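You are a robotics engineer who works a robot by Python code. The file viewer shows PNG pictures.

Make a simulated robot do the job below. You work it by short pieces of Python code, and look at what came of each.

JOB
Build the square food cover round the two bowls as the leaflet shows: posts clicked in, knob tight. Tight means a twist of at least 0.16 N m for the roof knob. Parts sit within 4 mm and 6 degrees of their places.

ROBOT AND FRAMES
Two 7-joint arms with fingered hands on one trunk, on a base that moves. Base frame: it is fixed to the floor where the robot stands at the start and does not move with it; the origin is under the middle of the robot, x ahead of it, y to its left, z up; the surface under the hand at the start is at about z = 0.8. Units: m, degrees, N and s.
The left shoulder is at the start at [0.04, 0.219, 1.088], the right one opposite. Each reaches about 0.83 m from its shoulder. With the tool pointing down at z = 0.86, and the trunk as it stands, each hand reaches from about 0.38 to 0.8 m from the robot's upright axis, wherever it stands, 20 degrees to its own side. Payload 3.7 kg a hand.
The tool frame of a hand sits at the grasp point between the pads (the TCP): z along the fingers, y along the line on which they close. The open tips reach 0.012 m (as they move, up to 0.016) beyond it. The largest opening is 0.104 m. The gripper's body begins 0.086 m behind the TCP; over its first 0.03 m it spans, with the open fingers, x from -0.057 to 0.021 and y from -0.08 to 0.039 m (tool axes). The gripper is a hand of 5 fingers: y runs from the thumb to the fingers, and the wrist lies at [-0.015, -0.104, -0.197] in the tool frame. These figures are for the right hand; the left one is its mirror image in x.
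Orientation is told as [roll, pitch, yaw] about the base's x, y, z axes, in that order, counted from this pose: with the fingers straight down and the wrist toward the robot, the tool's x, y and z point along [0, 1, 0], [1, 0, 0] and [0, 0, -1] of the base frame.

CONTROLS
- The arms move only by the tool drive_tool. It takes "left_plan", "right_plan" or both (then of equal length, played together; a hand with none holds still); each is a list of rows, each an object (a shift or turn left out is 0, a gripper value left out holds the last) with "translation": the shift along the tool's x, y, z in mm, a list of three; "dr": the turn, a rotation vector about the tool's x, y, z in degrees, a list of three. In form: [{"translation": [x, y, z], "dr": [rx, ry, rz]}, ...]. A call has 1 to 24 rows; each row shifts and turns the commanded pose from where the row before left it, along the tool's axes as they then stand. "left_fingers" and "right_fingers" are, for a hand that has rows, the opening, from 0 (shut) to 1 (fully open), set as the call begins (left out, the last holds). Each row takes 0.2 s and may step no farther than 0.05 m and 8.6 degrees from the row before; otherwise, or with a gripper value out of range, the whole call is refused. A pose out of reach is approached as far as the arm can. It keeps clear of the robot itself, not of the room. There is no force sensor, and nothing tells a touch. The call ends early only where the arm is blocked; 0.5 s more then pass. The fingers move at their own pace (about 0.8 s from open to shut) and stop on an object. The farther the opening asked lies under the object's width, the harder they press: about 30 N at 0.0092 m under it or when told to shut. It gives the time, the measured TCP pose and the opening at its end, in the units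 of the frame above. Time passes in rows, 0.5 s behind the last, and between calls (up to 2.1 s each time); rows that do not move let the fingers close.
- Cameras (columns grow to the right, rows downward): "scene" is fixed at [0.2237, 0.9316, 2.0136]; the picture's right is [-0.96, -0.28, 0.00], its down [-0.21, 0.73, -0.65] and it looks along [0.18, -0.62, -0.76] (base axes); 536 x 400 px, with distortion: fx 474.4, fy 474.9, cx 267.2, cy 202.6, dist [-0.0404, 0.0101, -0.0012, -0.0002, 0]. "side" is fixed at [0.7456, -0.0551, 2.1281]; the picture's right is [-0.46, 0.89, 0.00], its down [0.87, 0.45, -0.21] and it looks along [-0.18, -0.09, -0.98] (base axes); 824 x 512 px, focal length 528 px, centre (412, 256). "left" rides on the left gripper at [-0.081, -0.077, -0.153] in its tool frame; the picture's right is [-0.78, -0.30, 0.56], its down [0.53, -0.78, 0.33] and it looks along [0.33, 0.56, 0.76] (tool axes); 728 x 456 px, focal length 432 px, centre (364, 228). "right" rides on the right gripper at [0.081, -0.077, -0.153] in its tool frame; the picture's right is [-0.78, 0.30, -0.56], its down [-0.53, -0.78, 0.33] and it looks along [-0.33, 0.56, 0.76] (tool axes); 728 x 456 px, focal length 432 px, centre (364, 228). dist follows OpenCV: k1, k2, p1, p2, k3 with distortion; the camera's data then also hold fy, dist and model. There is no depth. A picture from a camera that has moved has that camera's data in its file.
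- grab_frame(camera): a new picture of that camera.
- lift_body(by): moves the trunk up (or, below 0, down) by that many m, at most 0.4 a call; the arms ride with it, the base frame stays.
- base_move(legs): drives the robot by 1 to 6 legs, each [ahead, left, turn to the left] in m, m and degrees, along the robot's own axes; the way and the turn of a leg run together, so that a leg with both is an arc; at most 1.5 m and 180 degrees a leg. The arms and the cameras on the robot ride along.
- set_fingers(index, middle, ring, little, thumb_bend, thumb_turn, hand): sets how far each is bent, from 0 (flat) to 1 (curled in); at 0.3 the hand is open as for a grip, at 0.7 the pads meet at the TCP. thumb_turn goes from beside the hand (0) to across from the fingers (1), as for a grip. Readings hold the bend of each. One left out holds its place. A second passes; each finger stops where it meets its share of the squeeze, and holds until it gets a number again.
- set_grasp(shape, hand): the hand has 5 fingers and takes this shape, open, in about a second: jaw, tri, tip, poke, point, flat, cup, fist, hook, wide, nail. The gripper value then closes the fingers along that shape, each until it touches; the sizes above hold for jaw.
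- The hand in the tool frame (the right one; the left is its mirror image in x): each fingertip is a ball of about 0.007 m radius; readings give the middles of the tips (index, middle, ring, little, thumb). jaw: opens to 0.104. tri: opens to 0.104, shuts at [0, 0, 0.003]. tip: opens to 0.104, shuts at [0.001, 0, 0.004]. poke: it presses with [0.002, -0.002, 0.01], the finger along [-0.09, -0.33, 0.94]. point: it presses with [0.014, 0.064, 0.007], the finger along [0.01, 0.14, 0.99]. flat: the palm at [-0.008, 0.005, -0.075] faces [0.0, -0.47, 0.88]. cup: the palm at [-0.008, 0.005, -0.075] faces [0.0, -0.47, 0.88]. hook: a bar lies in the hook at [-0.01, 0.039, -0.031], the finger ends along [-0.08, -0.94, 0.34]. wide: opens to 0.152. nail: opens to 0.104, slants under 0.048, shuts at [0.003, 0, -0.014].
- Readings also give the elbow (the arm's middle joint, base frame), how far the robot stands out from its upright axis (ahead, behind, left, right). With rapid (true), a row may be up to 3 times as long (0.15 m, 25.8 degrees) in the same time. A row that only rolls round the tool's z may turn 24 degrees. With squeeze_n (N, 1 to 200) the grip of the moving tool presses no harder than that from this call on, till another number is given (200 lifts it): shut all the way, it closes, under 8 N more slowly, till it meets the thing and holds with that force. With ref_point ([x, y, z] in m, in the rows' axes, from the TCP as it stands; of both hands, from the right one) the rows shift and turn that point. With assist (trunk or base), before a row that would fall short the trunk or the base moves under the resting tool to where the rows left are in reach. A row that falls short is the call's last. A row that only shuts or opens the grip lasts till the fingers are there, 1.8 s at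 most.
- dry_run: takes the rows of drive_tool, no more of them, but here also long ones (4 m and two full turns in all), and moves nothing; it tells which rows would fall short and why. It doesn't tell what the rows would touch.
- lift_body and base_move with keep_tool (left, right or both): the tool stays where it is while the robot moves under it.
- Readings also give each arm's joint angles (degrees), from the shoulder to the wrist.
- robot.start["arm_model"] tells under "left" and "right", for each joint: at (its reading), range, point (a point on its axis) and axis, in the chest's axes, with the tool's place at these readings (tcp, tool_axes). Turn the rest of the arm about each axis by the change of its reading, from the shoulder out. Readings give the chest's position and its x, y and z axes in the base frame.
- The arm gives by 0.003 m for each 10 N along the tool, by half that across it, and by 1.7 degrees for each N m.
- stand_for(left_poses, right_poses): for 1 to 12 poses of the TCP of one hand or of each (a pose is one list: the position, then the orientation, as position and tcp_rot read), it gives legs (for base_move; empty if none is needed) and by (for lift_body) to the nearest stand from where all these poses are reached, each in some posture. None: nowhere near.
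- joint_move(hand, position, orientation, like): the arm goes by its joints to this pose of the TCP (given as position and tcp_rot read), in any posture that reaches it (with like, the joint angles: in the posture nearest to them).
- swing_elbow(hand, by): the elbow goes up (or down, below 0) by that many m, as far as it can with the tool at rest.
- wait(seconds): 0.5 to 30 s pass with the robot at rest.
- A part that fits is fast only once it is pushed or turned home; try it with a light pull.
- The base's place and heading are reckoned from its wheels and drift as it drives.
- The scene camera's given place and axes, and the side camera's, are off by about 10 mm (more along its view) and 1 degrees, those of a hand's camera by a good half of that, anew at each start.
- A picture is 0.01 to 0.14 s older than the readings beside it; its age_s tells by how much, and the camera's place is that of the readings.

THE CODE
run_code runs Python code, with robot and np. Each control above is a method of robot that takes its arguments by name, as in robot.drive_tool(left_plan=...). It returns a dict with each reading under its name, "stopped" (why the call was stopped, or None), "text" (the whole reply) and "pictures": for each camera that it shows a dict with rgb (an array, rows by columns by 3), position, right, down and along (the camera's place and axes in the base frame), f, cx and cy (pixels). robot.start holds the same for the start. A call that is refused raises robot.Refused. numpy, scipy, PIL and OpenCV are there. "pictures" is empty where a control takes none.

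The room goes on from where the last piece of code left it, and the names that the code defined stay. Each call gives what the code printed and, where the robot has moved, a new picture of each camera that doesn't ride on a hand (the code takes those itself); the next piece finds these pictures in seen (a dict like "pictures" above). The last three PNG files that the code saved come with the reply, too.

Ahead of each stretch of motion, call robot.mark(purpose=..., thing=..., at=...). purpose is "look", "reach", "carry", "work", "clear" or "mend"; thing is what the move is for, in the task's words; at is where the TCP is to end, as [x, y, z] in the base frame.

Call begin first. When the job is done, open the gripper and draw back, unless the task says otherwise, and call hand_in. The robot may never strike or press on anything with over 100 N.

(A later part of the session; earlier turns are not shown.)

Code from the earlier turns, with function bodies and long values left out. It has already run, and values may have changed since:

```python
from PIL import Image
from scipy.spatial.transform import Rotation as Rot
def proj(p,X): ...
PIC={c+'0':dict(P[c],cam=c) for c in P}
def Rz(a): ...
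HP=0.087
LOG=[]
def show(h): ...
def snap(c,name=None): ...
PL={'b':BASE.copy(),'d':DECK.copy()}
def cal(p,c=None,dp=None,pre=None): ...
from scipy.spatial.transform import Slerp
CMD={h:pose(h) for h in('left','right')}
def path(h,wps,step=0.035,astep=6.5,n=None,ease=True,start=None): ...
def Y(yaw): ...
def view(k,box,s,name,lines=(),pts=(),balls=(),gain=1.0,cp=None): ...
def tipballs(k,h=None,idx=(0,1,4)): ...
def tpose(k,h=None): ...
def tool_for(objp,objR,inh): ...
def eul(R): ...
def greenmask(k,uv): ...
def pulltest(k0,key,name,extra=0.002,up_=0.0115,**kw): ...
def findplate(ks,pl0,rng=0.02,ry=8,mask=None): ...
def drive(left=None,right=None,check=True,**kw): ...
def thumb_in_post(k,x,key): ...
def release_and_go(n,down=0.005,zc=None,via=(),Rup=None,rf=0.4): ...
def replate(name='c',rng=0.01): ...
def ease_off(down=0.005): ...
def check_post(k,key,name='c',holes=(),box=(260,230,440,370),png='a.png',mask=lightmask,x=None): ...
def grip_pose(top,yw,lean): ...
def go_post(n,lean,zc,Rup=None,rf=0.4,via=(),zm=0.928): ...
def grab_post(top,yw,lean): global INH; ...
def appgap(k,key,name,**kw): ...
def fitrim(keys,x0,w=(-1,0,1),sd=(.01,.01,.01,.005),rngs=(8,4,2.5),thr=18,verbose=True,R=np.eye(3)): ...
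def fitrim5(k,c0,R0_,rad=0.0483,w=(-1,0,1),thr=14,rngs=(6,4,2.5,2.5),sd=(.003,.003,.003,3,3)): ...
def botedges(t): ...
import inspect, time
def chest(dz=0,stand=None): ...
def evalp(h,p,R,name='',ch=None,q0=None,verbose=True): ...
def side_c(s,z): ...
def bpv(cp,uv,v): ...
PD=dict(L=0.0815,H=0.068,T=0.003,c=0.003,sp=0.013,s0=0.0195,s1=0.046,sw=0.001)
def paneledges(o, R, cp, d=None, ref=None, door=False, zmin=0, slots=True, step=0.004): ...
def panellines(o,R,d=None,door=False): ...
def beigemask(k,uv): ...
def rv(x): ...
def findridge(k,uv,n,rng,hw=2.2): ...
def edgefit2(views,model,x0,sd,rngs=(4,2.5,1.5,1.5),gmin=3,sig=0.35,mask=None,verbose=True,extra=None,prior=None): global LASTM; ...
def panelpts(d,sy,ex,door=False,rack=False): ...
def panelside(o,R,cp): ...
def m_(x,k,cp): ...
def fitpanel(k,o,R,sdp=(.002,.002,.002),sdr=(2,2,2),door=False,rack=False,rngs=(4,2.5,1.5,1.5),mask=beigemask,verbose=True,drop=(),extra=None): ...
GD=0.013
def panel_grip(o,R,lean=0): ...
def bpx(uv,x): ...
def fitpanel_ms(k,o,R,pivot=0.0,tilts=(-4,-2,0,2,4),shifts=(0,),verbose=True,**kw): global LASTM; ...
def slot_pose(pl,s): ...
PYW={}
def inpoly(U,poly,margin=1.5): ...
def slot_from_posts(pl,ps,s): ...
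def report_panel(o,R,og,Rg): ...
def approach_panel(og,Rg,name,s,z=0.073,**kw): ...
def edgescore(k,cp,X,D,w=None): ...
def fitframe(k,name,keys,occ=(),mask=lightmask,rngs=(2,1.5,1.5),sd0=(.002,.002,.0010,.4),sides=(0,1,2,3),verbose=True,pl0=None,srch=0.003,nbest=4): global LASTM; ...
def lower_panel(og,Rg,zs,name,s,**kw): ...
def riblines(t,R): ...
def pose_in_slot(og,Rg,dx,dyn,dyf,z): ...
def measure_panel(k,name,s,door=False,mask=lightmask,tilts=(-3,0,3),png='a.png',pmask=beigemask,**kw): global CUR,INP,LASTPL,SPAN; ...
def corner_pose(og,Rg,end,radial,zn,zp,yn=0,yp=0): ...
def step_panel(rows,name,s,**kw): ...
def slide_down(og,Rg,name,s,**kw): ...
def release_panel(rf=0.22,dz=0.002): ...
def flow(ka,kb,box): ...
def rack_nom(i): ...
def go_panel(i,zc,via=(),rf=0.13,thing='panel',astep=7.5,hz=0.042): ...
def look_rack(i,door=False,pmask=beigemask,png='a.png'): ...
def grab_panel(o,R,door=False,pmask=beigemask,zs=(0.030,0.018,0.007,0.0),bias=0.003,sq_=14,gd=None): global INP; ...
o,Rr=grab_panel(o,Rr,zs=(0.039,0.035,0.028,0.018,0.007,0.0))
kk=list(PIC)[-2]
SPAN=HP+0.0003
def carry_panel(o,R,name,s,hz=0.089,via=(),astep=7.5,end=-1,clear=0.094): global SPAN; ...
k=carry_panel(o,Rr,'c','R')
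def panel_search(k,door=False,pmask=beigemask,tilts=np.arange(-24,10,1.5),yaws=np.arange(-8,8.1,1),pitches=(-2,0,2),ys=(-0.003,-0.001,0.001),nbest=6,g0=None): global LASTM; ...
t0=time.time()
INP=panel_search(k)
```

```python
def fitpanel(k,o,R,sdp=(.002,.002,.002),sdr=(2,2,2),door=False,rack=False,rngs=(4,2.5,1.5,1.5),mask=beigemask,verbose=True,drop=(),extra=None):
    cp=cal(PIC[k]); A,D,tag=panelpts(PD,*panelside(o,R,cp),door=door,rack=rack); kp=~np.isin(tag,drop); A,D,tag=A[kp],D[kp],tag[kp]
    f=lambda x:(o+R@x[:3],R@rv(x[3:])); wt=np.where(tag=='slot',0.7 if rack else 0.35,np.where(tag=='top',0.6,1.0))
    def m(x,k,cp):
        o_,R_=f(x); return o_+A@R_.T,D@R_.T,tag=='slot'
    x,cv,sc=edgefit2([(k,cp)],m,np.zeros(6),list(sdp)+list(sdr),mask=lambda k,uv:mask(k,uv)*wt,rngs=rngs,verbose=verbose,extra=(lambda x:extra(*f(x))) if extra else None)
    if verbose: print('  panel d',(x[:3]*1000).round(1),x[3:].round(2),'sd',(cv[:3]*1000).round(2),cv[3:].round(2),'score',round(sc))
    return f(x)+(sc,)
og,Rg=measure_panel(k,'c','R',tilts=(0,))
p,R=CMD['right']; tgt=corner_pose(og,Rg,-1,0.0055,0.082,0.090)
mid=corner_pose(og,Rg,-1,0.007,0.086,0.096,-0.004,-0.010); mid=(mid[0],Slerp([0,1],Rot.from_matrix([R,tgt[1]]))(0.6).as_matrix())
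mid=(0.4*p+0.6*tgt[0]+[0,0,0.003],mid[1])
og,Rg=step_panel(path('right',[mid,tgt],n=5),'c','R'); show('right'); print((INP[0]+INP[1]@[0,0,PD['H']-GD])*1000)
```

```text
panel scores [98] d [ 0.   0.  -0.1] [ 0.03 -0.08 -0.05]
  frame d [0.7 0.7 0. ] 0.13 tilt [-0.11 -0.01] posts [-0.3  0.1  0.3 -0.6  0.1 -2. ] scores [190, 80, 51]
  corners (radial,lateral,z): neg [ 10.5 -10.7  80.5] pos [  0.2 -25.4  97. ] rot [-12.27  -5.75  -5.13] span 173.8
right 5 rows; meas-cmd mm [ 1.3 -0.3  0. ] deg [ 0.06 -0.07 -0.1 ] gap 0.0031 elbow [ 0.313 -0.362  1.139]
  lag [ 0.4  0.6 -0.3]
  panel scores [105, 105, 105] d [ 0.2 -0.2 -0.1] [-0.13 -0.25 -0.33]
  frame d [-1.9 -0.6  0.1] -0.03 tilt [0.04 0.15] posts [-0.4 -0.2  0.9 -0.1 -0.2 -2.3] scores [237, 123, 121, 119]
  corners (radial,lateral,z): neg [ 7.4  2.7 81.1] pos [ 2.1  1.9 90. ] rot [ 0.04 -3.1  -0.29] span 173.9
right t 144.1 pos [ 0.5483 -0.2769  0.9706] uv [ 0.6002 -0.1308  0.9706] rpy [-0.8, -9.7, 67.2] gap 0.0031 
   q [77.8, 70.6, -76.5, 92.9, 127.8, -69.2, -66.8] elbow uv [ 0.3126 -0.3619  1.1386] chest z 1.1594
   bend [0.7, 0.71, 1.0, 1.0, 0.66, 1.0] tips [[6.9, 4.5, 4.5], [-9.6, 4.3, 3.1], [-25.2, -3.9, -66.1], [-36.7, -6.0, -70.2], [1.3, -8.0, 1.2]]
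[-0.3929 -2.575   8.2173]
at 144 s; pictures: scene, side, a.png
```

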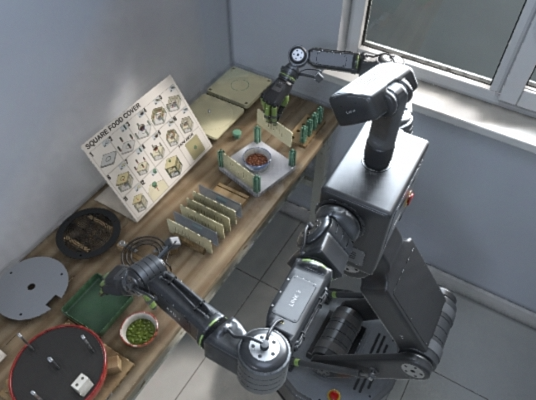

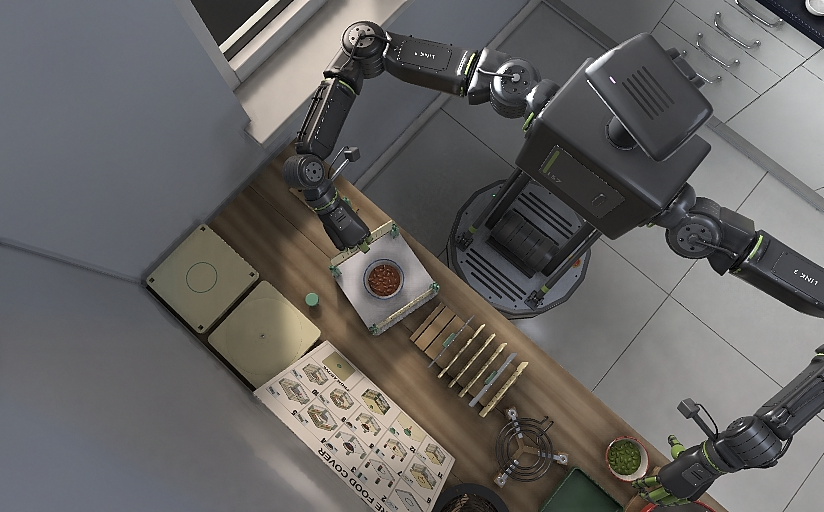

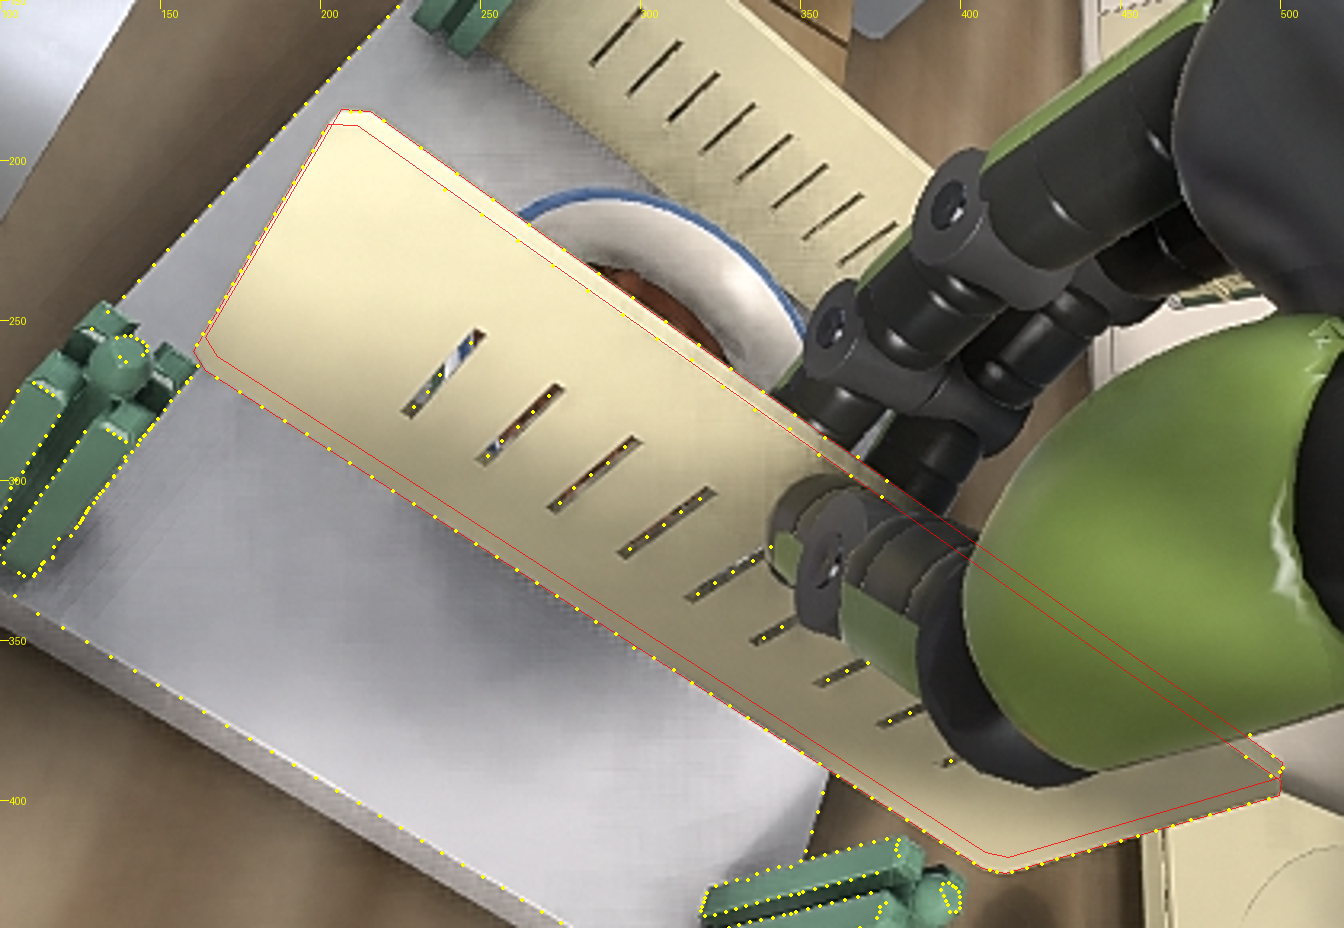

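```python
PYW[('c','FR')]=-2.3; PYW[('c','NR')]=0.7
og,Rg=step_panel([corner_pose(og,Rg,-1,ra,z,z+0.009,y,y) for ra,z,y in ((0.0062,0.080,0.001),(0.0054,0.078,0.0),(0.0051,0.0755,0),(0.005,0.073,0))],'c','R')
```

```text
right 4 rows; meas-cmd mm [0.3 0.7 0.9] deg [0.14 0.12 0.24] gap 0.0037 elbow [ 0.31  -0.359  1.138]
  lag [-0.1 -1.   2. ]
  panel scores [76, 104, 104] d [ 0.1 -0.2 -0.1] [-0.09 -0.02  0.55]
  frame d [ 1.1 -1.   1. ] -0.11 tilt [0.07 0.13] posts [ 0.6 -0.2  0.3 -0.2  0.  -0.3] scores [235, 155, 140, 118]
  corners (radial,lateral,z): neg [ 4.  -0.7 74.2] pos [ 5.7  0.3 82.9] rot [-0.11 -3.02  0.34] span 174.1
at 145 s; pictures: scene, side, a.png
```

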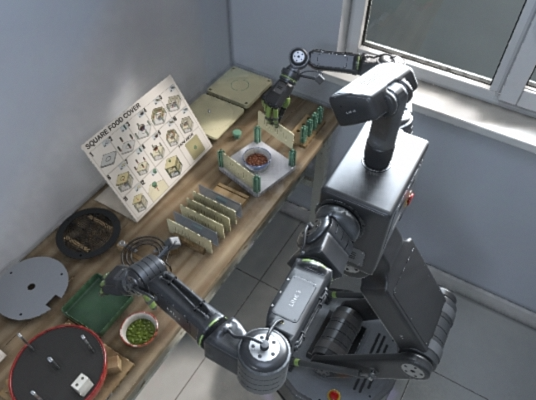

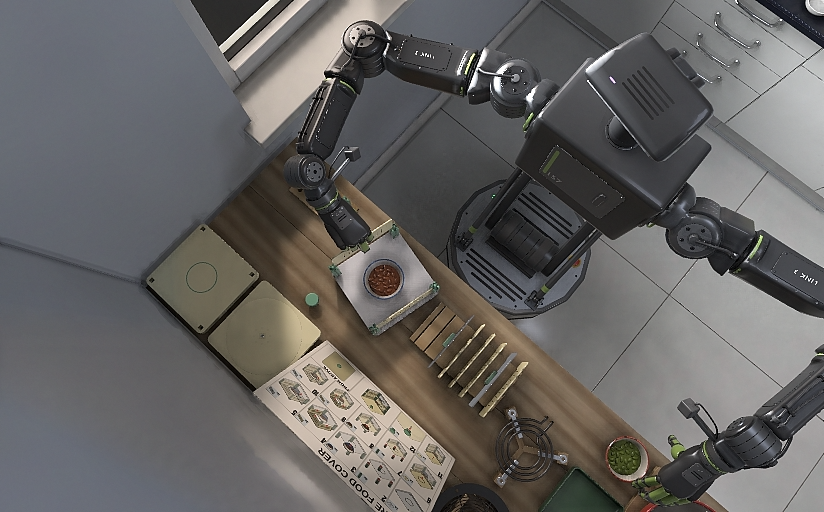

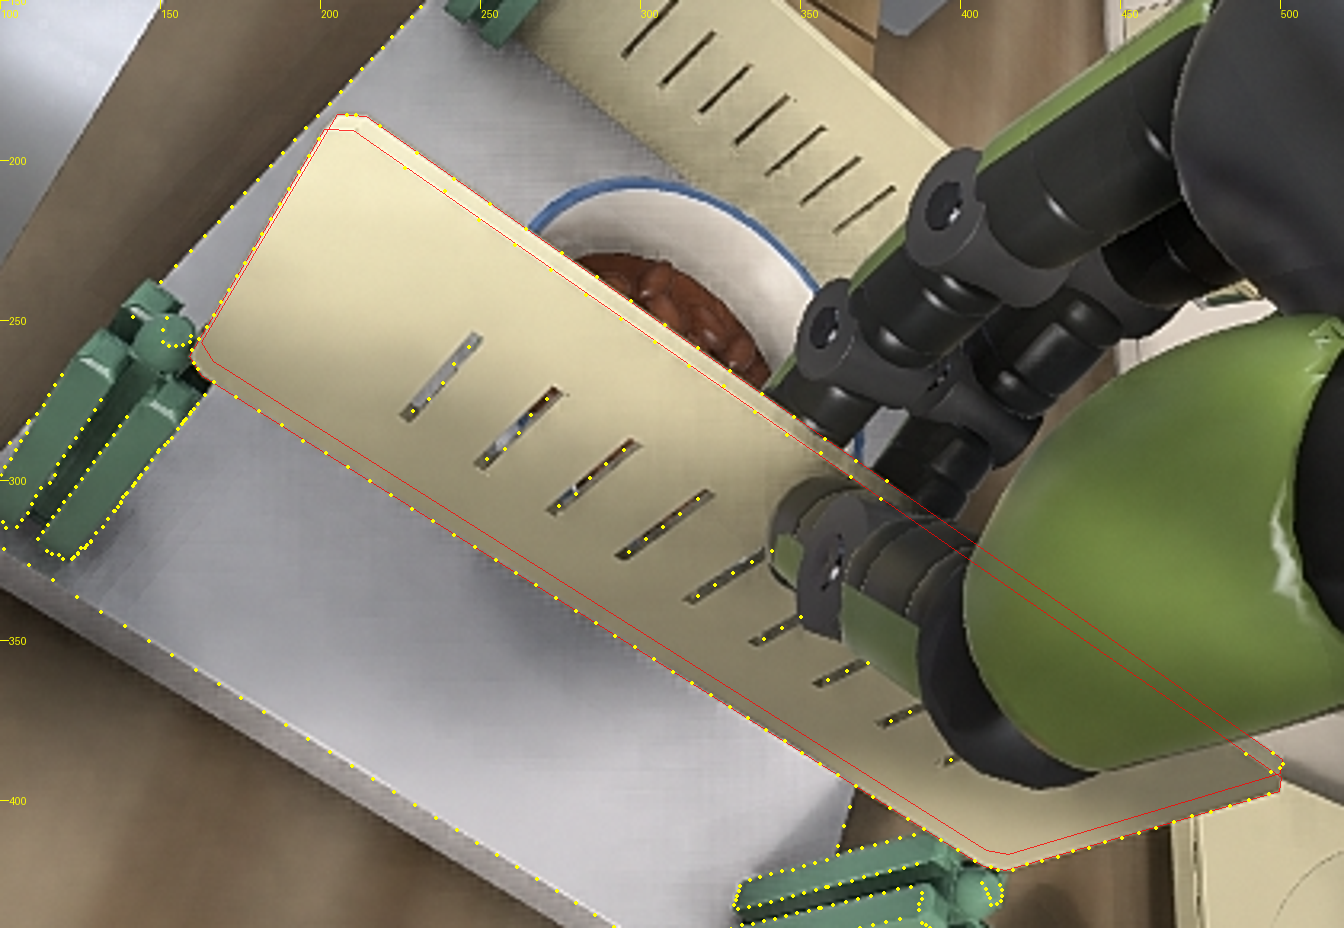

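```python
def enter_first(og,Rg,name,s,end=-1,ra=0.0047,**kw):
    i=0 if end<0 else 1; z0=CUR[i][2]/1000
    rows=[]
    for a,z in ((0.7,z0-0.0015),(1,0.0695),(1,0.0665),(1,0.0635)):
        r_=(1-a)*CUR[i][0]/1000+a*ra; yn=(1-a)*CUR[0][1]/1000; yp=(1-a)*CUR[1][1]/1000
        rows.append(corner_pose(og,Rg,end,r_,z+0.009*(end>0),z+0.009*(end<0),yn,yp))
    return step_panel(rows,name,s,**kw)
def ends_png(name='b.png'):
    k=list(PIC)[-1]; p,R=tpose(k); cp=cal(PIC[k]); o=p+R@INP[0]; Rp=R@INP[1]; ims=[]
    for s_,g in((-1,1.3),(1,1.7)):
        u,v=proj(cp,o+Rp@[s_*PD['L'],0,0.008]); ims.append(view(k,(u-42,v-42,u+42,v+42),8,None,gain=g))
    o_=Image.new('RGB',(1360,680)); o_.paste(ims[0],(0,0)); o_.paste(ims[1],(685,0)); o_.save(name)
og,Rg=enter_first(og,Rg,'c','R'); ends_png()
```

```text
right 4 rows; meas-cmd mm [ 1.   0.6 -2.3] deg [0.02 0.16 0.37] gap 0.0033 elbow [ 0.312 -0.359  1.131]
  lag [ 2.4  0.5 -2.2]
  panel scores [102, 102, 102] d [-0.3  0.3  0.1] [ 0.39  0.27 -0.25]
  frame d [1.9 0.9 0.3] 0.06 tilt [0.06 0.04] posts [-0.4 -0.4  0.6 -0.3  0.1  0.1] scores [245, 120, 113, 78]
  corners (radial,lateral,z): neg [ 5.2 -1.1 62.4] pos [ 4.7 -0.  70.7] rot [ 0.3  -2.88  0.39] span 174.3
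at 146 s; pictures: scene, side, a.png, b.png
```

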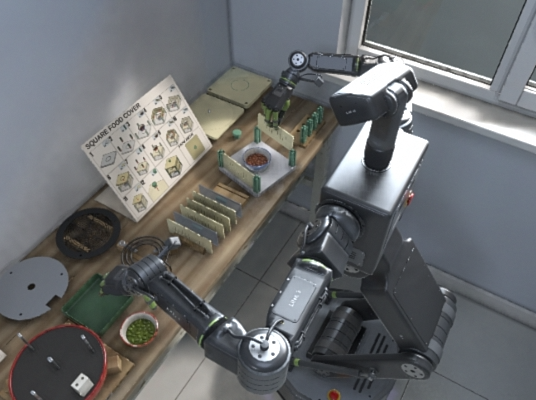

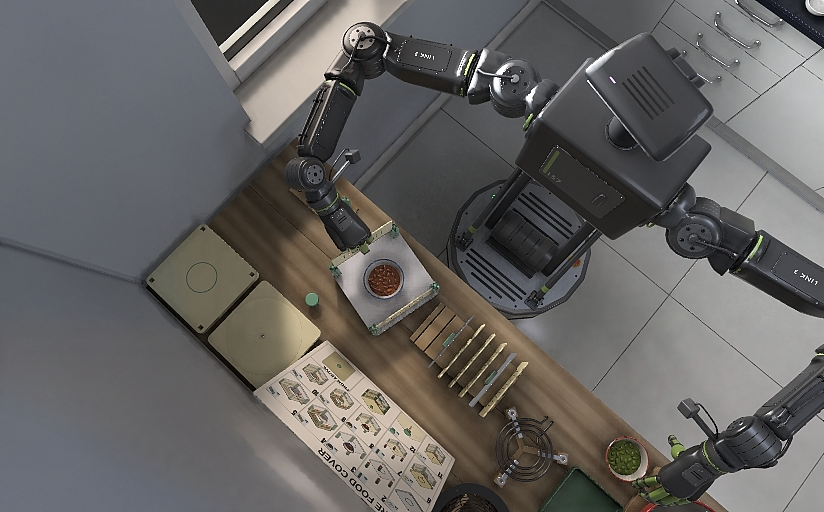

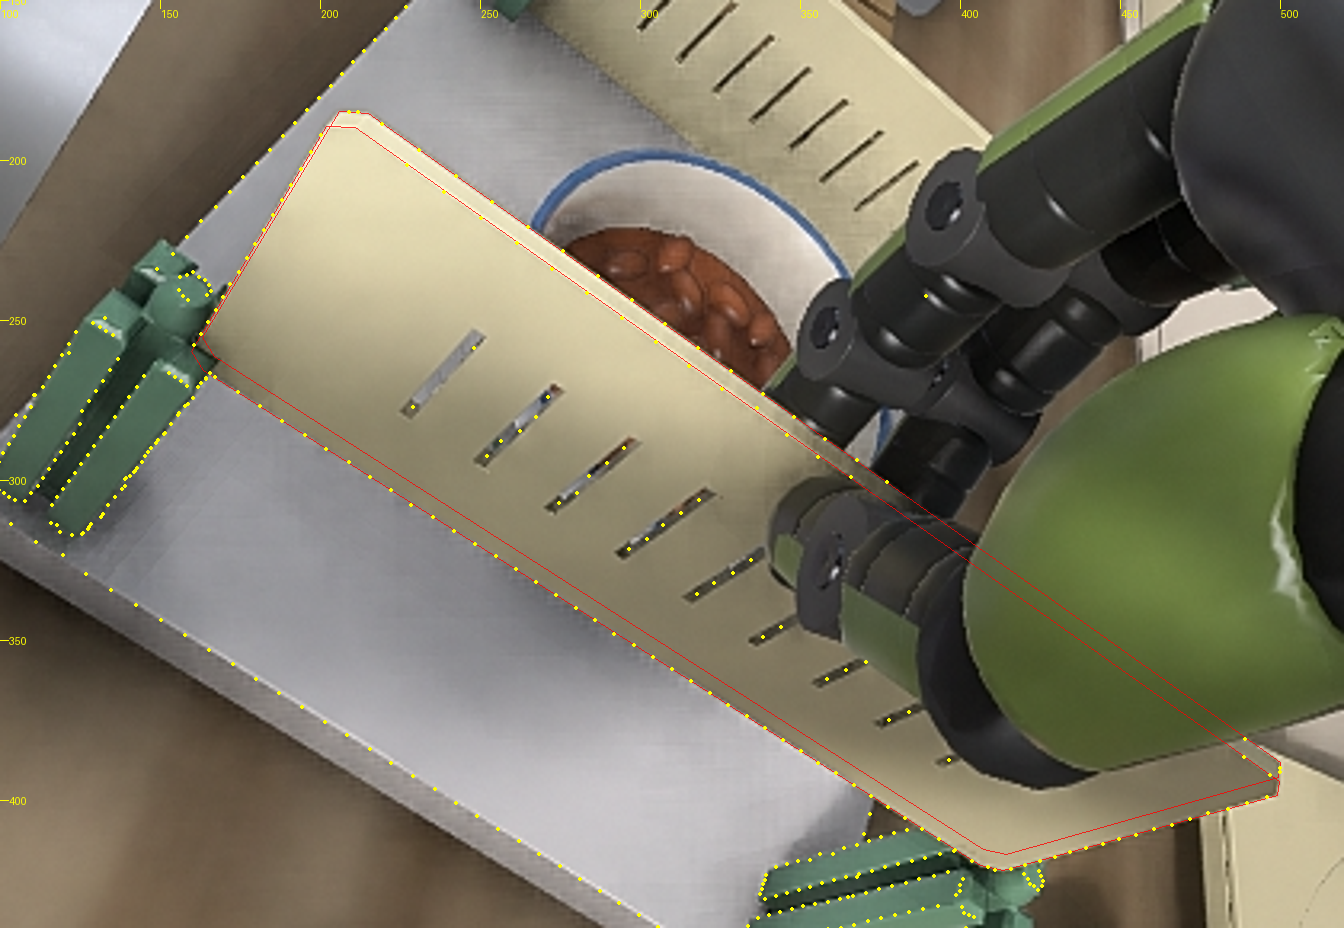

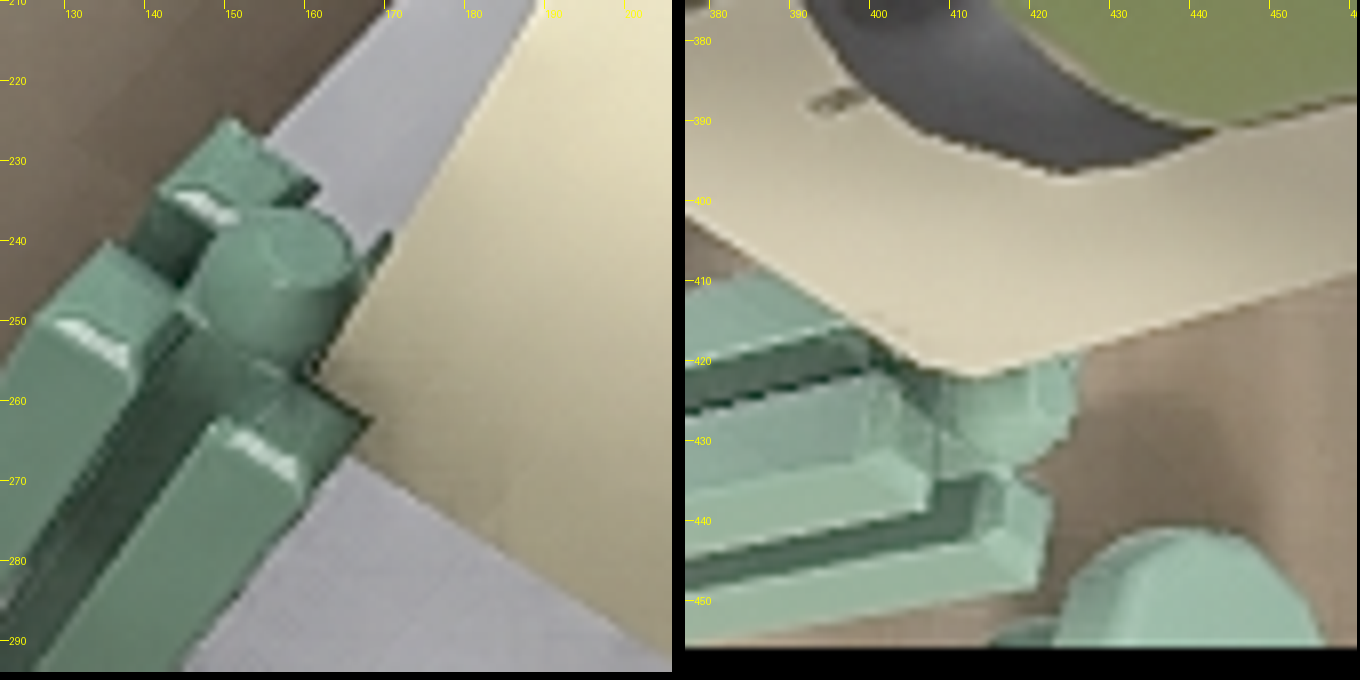

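```python
def enter_second(og,Rg,name,s,end=1,ra=0.0046,**kw):
    i=0 if end<0 else 1; j=1-i; z0=CUR[i][2]/1000; z1=CUR[j][2]/1000; y1=CUR[j][1]/1000; yt=np.clip(y1*0.4,-0.0005,0.0005); rows=[]
    need=abs(CUR[i][1]/1000-yt)>0.0007 or abs(CUR[i][0]/1000-ra)>0.0007
    seq=([(0.7,z0,z1),(1,z0-0.0007,z1)] if need else [])+[(1,min(z0-0.002,0.069),z1-0.0005),(1,0.065,z1-0.001),(1,0.059,0.059)]
    for a,z,zo in seq:
        r_=(1-a)*CUR[i][0]/1000+a*ra+(0.0003 if z<0.06 else 0); y=(1-a)*CUR[i][1]/1000+a*yt; yo=y1*0.7
        rows.append(corner_pose(og,Rg,end,r_,*((zo,z,yo,y) if end>0 else (z,zo,y,yo))))
    return step_panel(rows,name,s,**kw)
og,Rg=enter_second(og,Rg,'c','R'); ends_png()
```

```text
right 3 rows; meas-cmd mm [-1.7  1.4 -0. ] deg [ 0.23 -0.19 -0.1 ] gap 0.003 elbow [ 0.318 -0.355  1.13 ]
  lag [-2.3 -0.2 -0.5]
  panel scores [100, 100, 100] d [ 0.4 -0.3  0. ] [-0.11 -0.6  -0.09]
  frame d [-2.7 -0.9 -0.1] 0.04 tilt [-0.18  0.13] posts [-0.3 -0.1  1.  -0.1  0.3  0. ] scores [210, 126, 113, 79]
  corners (radial,lateral,z): neg [ 4.9  0.1 58.1] pos [ 4.7 -0.1 59.8] rot [ 0.14 -0.6  -0.04] span 174.3
at 147 s; pictures: scene, side, a.png, b.png
```

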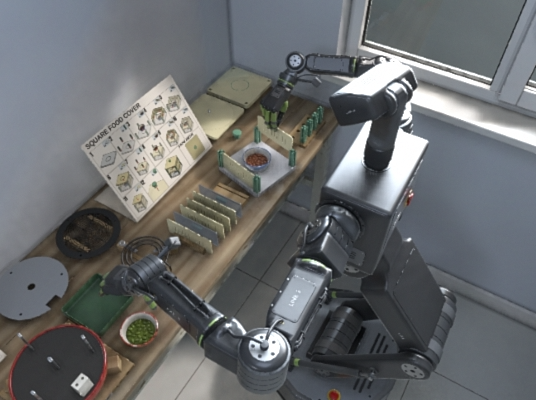

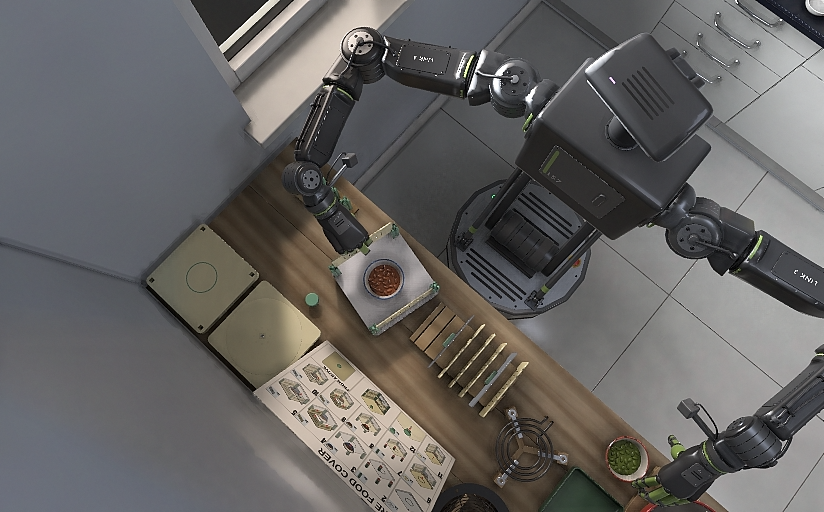

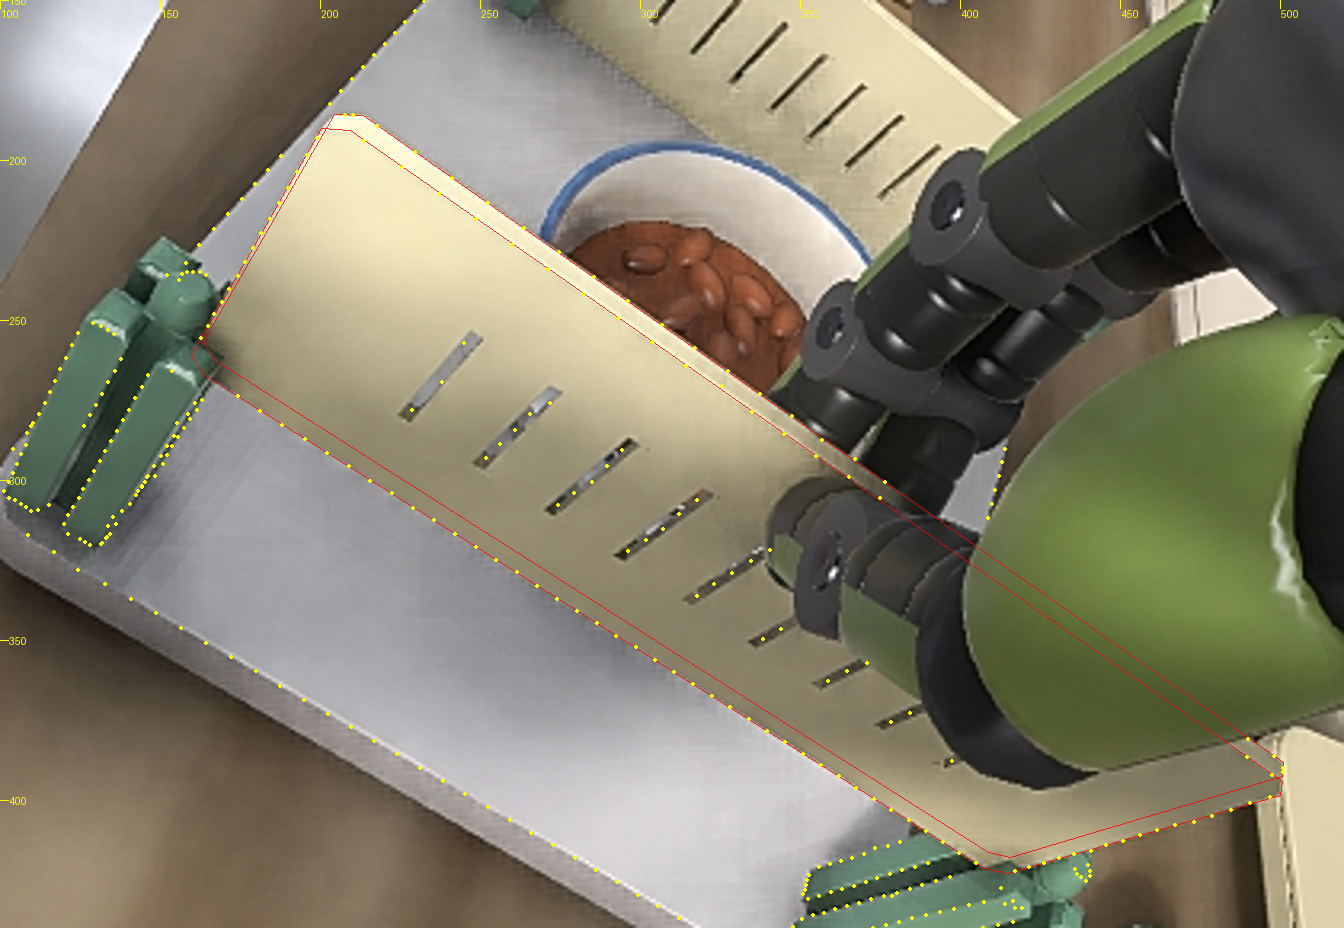

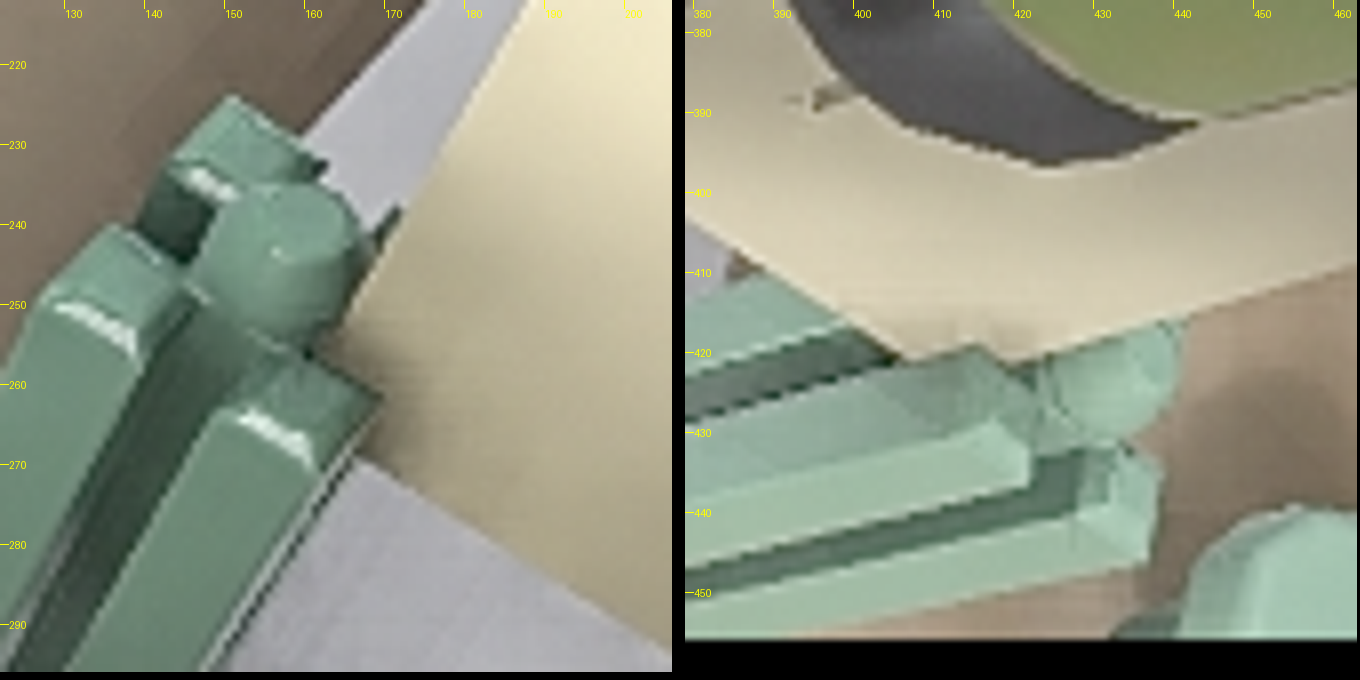

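```python
og,Rg=slide_down(og,Rg,'c','R'); show('right')
```

```text
right 6 rows; meas-cmd mm [-0.4  1.1  0.1] deg [-0.23 -0.08 -0.04] gap 0.0026 elbow [ 0.325 -0.35   1.113]
  lag [-0.6  1.1  1. ]
  panel scores [44, 45, 48] d [-1.2  1.3 -2.3] [-0.27  1.46  0.91]
  frame d [-0.3  1.6  0.5] -0.04 tilt [-0.05  0.05] posts [ 0.6  0.1 -0.5 -0.   0.2  1.8] scores [189, 87, 91, 74]
  corners (radial,lateral,z): neg [ 3.9  0.6 -0.8] pos [ 5.4  2.  -4.1] rot [-0.56  1.15  0.47] span 173.9
right t 148.9 pos [ 0.5477 -0.2779  0.8842] uv [ 0.5998 -0.1319  0.8842] rpy [2.5, -9.7, 66.5] gap 0.0026 
   q [67.1, 66.7, -78.3, 86.3, 128.1, -64.1, -75.7] elbow uv [ 0.3247 -0.3504  1.1131] chest z 1.1663
   bend [0.7, 0.71, 1.0, 1.0, 0.66, 1.0] tips [[8.1, 4.8, 3.9], [-8.2, 3.0, 3.1], [-25.2, -3.9, -66.1], [-36.7, -6.0, -70.2], [1.3, -8.0, 1.2]]
at 149 s; pictures: scene, side, a.png
```

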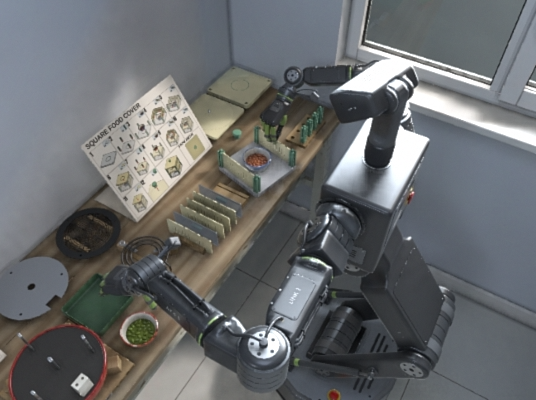

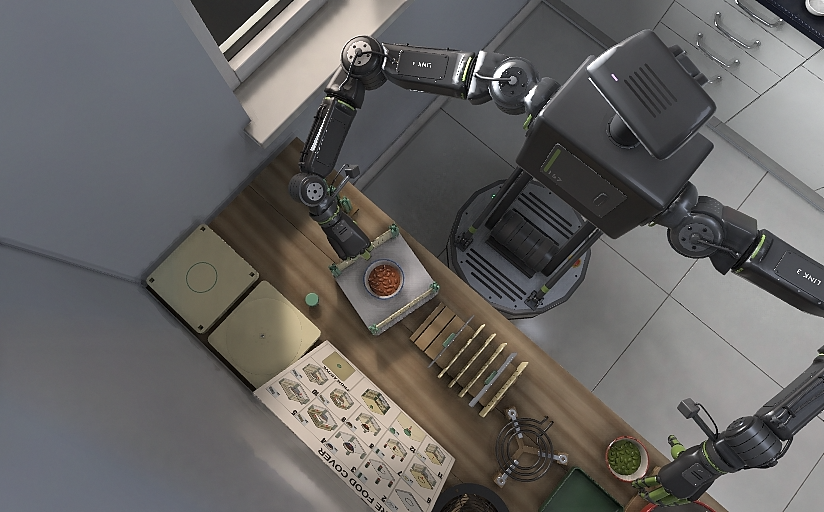

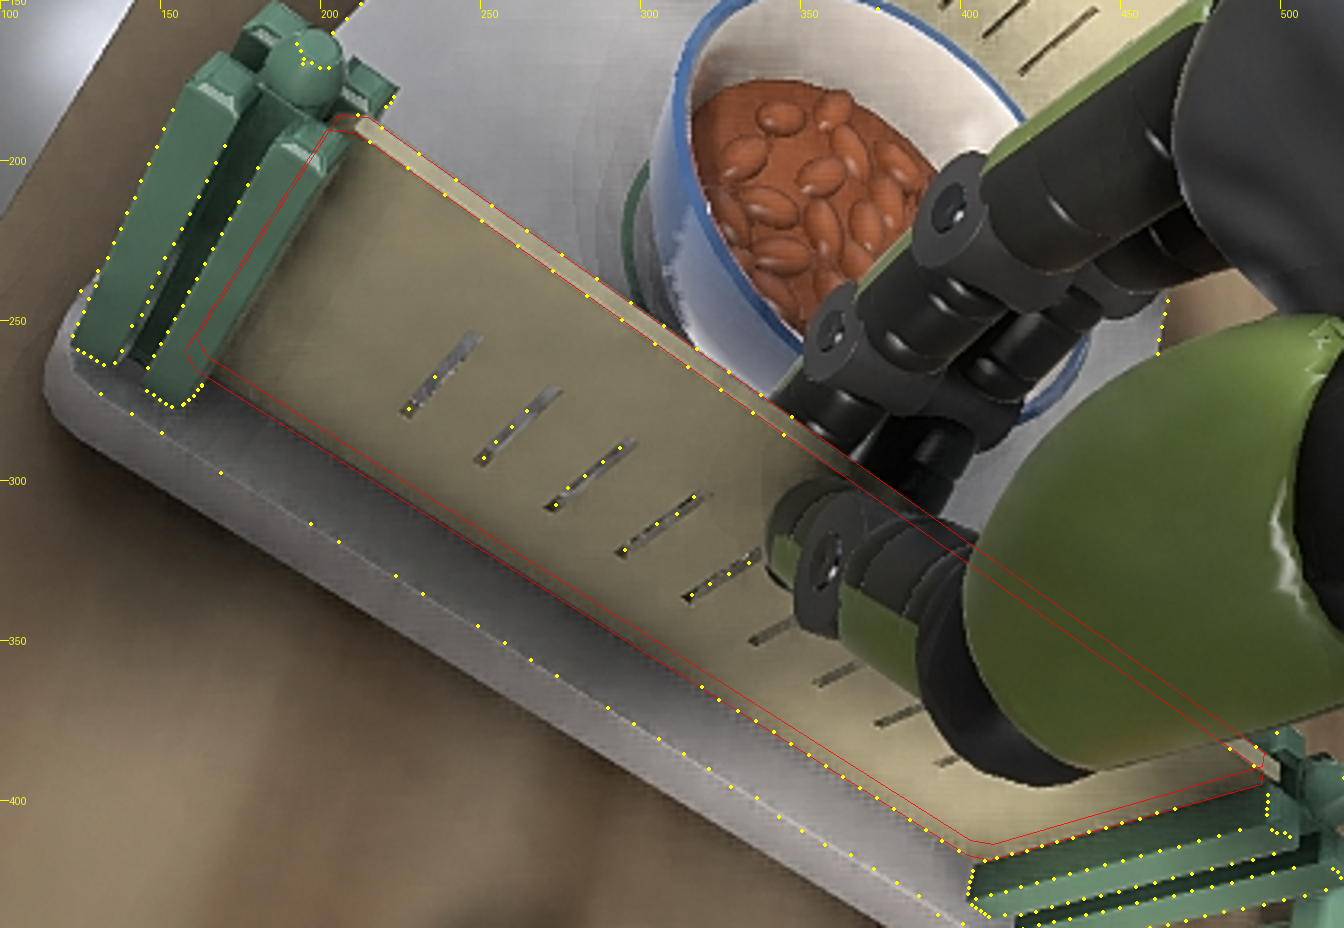

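```python
def release_panel(thing='panel',rf=0.22):
    p,R=CMD['right']; robot.mark(purpose='clear',thing=thing,at=list(p+[0,0,0.04]))
    drive(right=[(p-[0,0,0.0005],R),(p+[0,0,0.002],R)],rf=rf)
    return snap('right')
k=release_panel(); view(k,(100,130,560,450),2.8,'b.png')
go_panel(7,0.935,rf=0.13)
o,Rr=look_rack(7); show('right')
```

```text
right 2 rows; meas-cmd mm [ 1.5 -1.2 -1.2] deg [0.17 0.05 0.03] gap 0.0239 elbow [ 0.325 -0.348  1.115]
right 17 rows; meas-cmd mm [3.1 0.1 0.8] deg [-0.04  0.22  0.15] gap 0.0147 elbow [ 0.5   -0.027  1.127]
  panel scores [70, 52, 52, 59, 70, 52, 59, 59, 70] d [ 1.8  1.  -0.7] [ 0.09 -0.03  0.07]
  panel [0.6311 0.3357 0.8073] [ 0.09 -0.03 -0.48] grip pt in tool [ 1.   1.9 48.3]
right t 154.6 pos [0.6957 0.1647 0.91  ] uv [0.6323 0.3336 0.91  ] rpy [0.2, 0.1, 75.1] gap 0.0147 
   q [82.8, -2.9, -89.7, 61.0, 101.9, -54.3, -31.5] elbow uv [ 0.5004 -0.0273  1.1274] chest z 1.1666
   bend [0.65, 0.65, 0.95, 0.96, 0.65, 1.0] tips [[8.8, 14.0, 4.1], [-8.8, 13.9, 4.3], [-24.9, -6.4, -55.4], [-36.3, -8.5, -61.5], [0.1, -14.9, 3.2]]
at 155 s; pictures: scene, side, b.png, a.png
```

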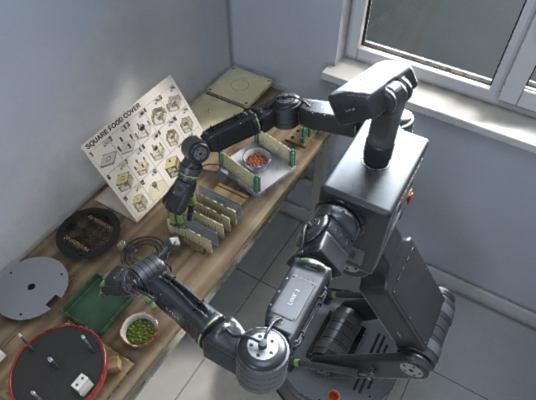

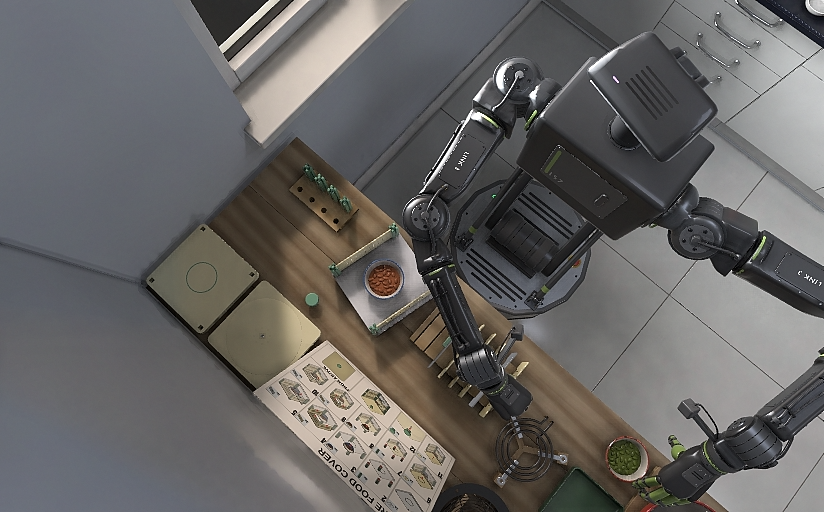

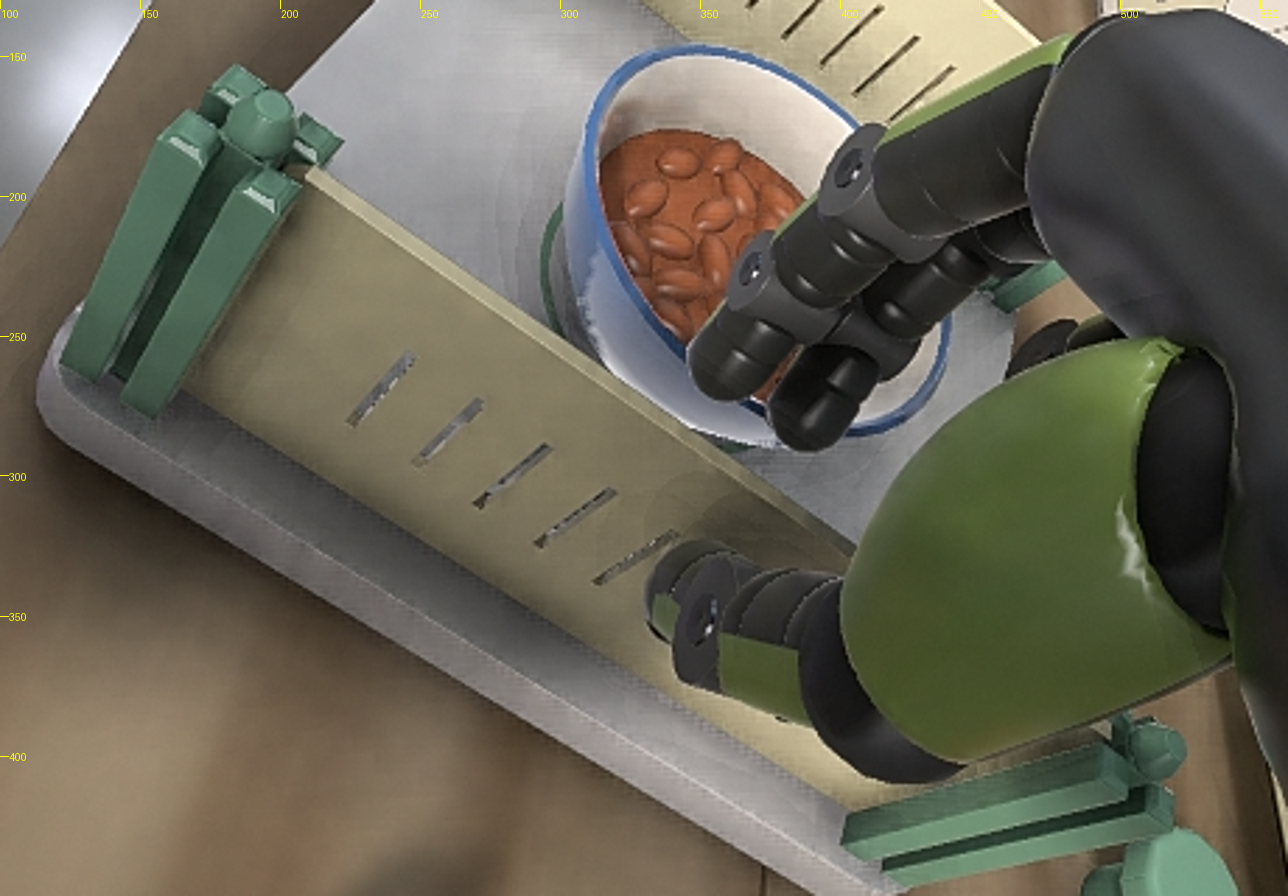

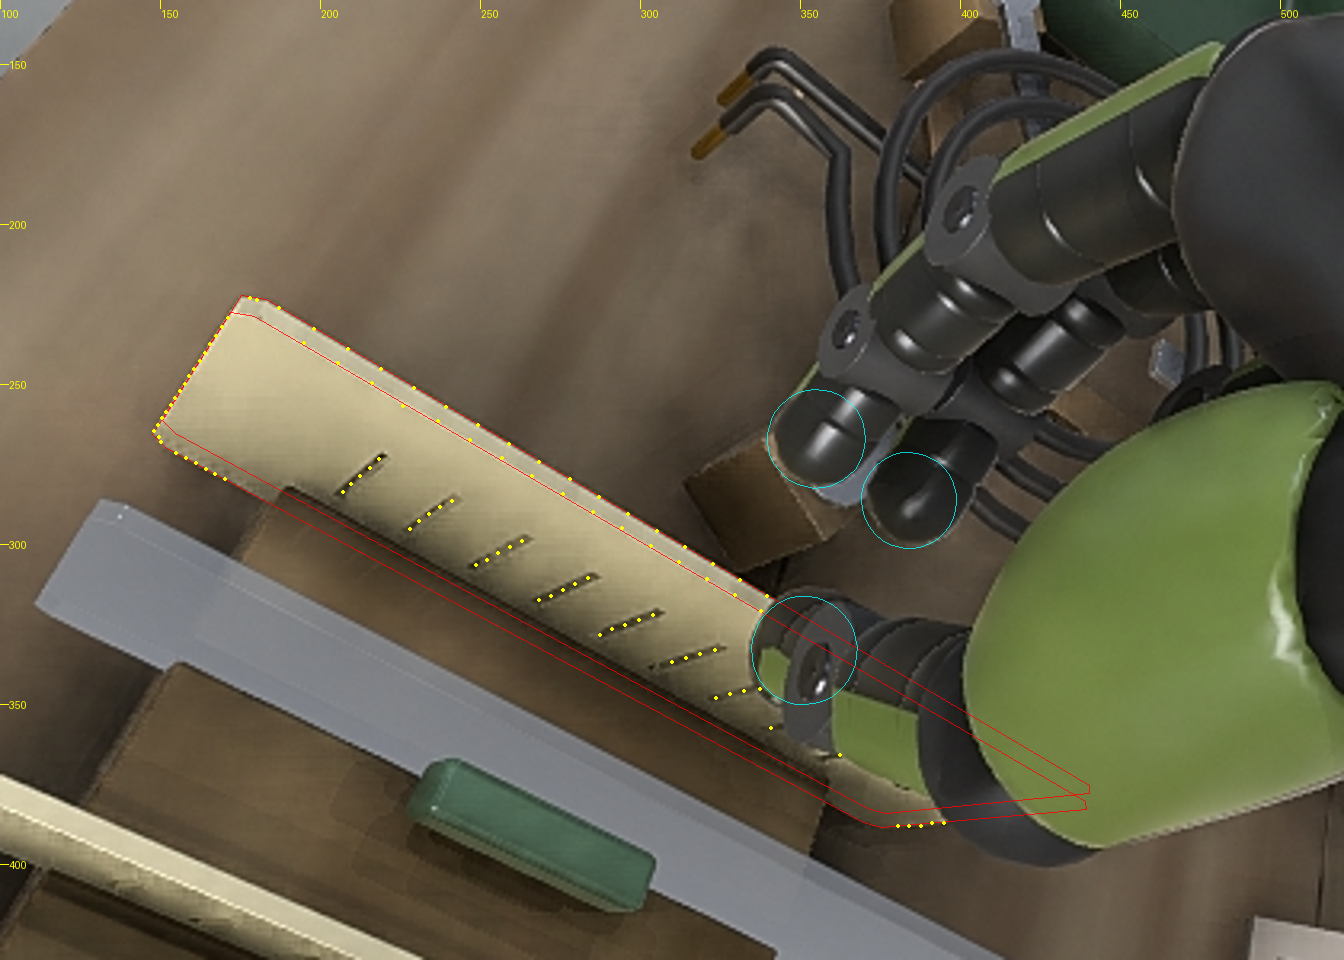

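```python
kD2=list(PIC)[-1]
o,Rr=grab_panel(o,Rr,bias=-0.0015); show('right')
```

```text
right 4 rows; meas-cmd mm [-0.8  0.5 -0.7] deg [ 0.17 -0.15 -0.42] gap 0.0147 elbow [ 0.498 -0.025  1.103]
  panel scores [48, 46, 44, 47, 62, 43, 64, 63, 42, 54] d [-0.9 -0.6 -0.9] [ 0.16 -0.02 -0.01]
  grip pt in tool [ 0.1 -2.2  1.2] bend [0.65, 0.65, 0.95, 0.96, 0.65, 1.0]
right 3 rows; meas-cmd mm [-0.7  0.5  0.1] deg [-0.1  -0.04  0.15] gap 0.001 elbow [ 0.496 -0.023  1.104]
  panel scores [56, 44, 80, 44, 80, 53, 61, 55, 60, 49] d [ 0.2 -1.2  0.5] [-0.78  0.16 -0.11]
  held: grip pt in tool [-0.3  0.6  1.8] [-0.53  0.11 -0.59] gap 0.001
right t 157.6 pos [0.6933 0.167  0.8647] uv [0.6294 0.3353 0.8647] rpy [-0.1, -0.1, 74.8] gap 0.001 
   q [78.1, -3.6, -92.1, 59.0, 100.0, -49.8, -33.6] elbow uv [ 0.4956 -0.0232  1.1038] chest z 1.1684
   bend [0.7, 0.7, 0.99, 1.0, 0.7, 1.0] tips [[8.9, 7.2, 4.1], [-9.2, 7.8, 3.1], [-24.6, -6.3, -62.6], [-36.5, -8.5, -68.0], [-0.1, -6.1, 2.1]]
at 158 s; pictures: scene, side, b.png
```

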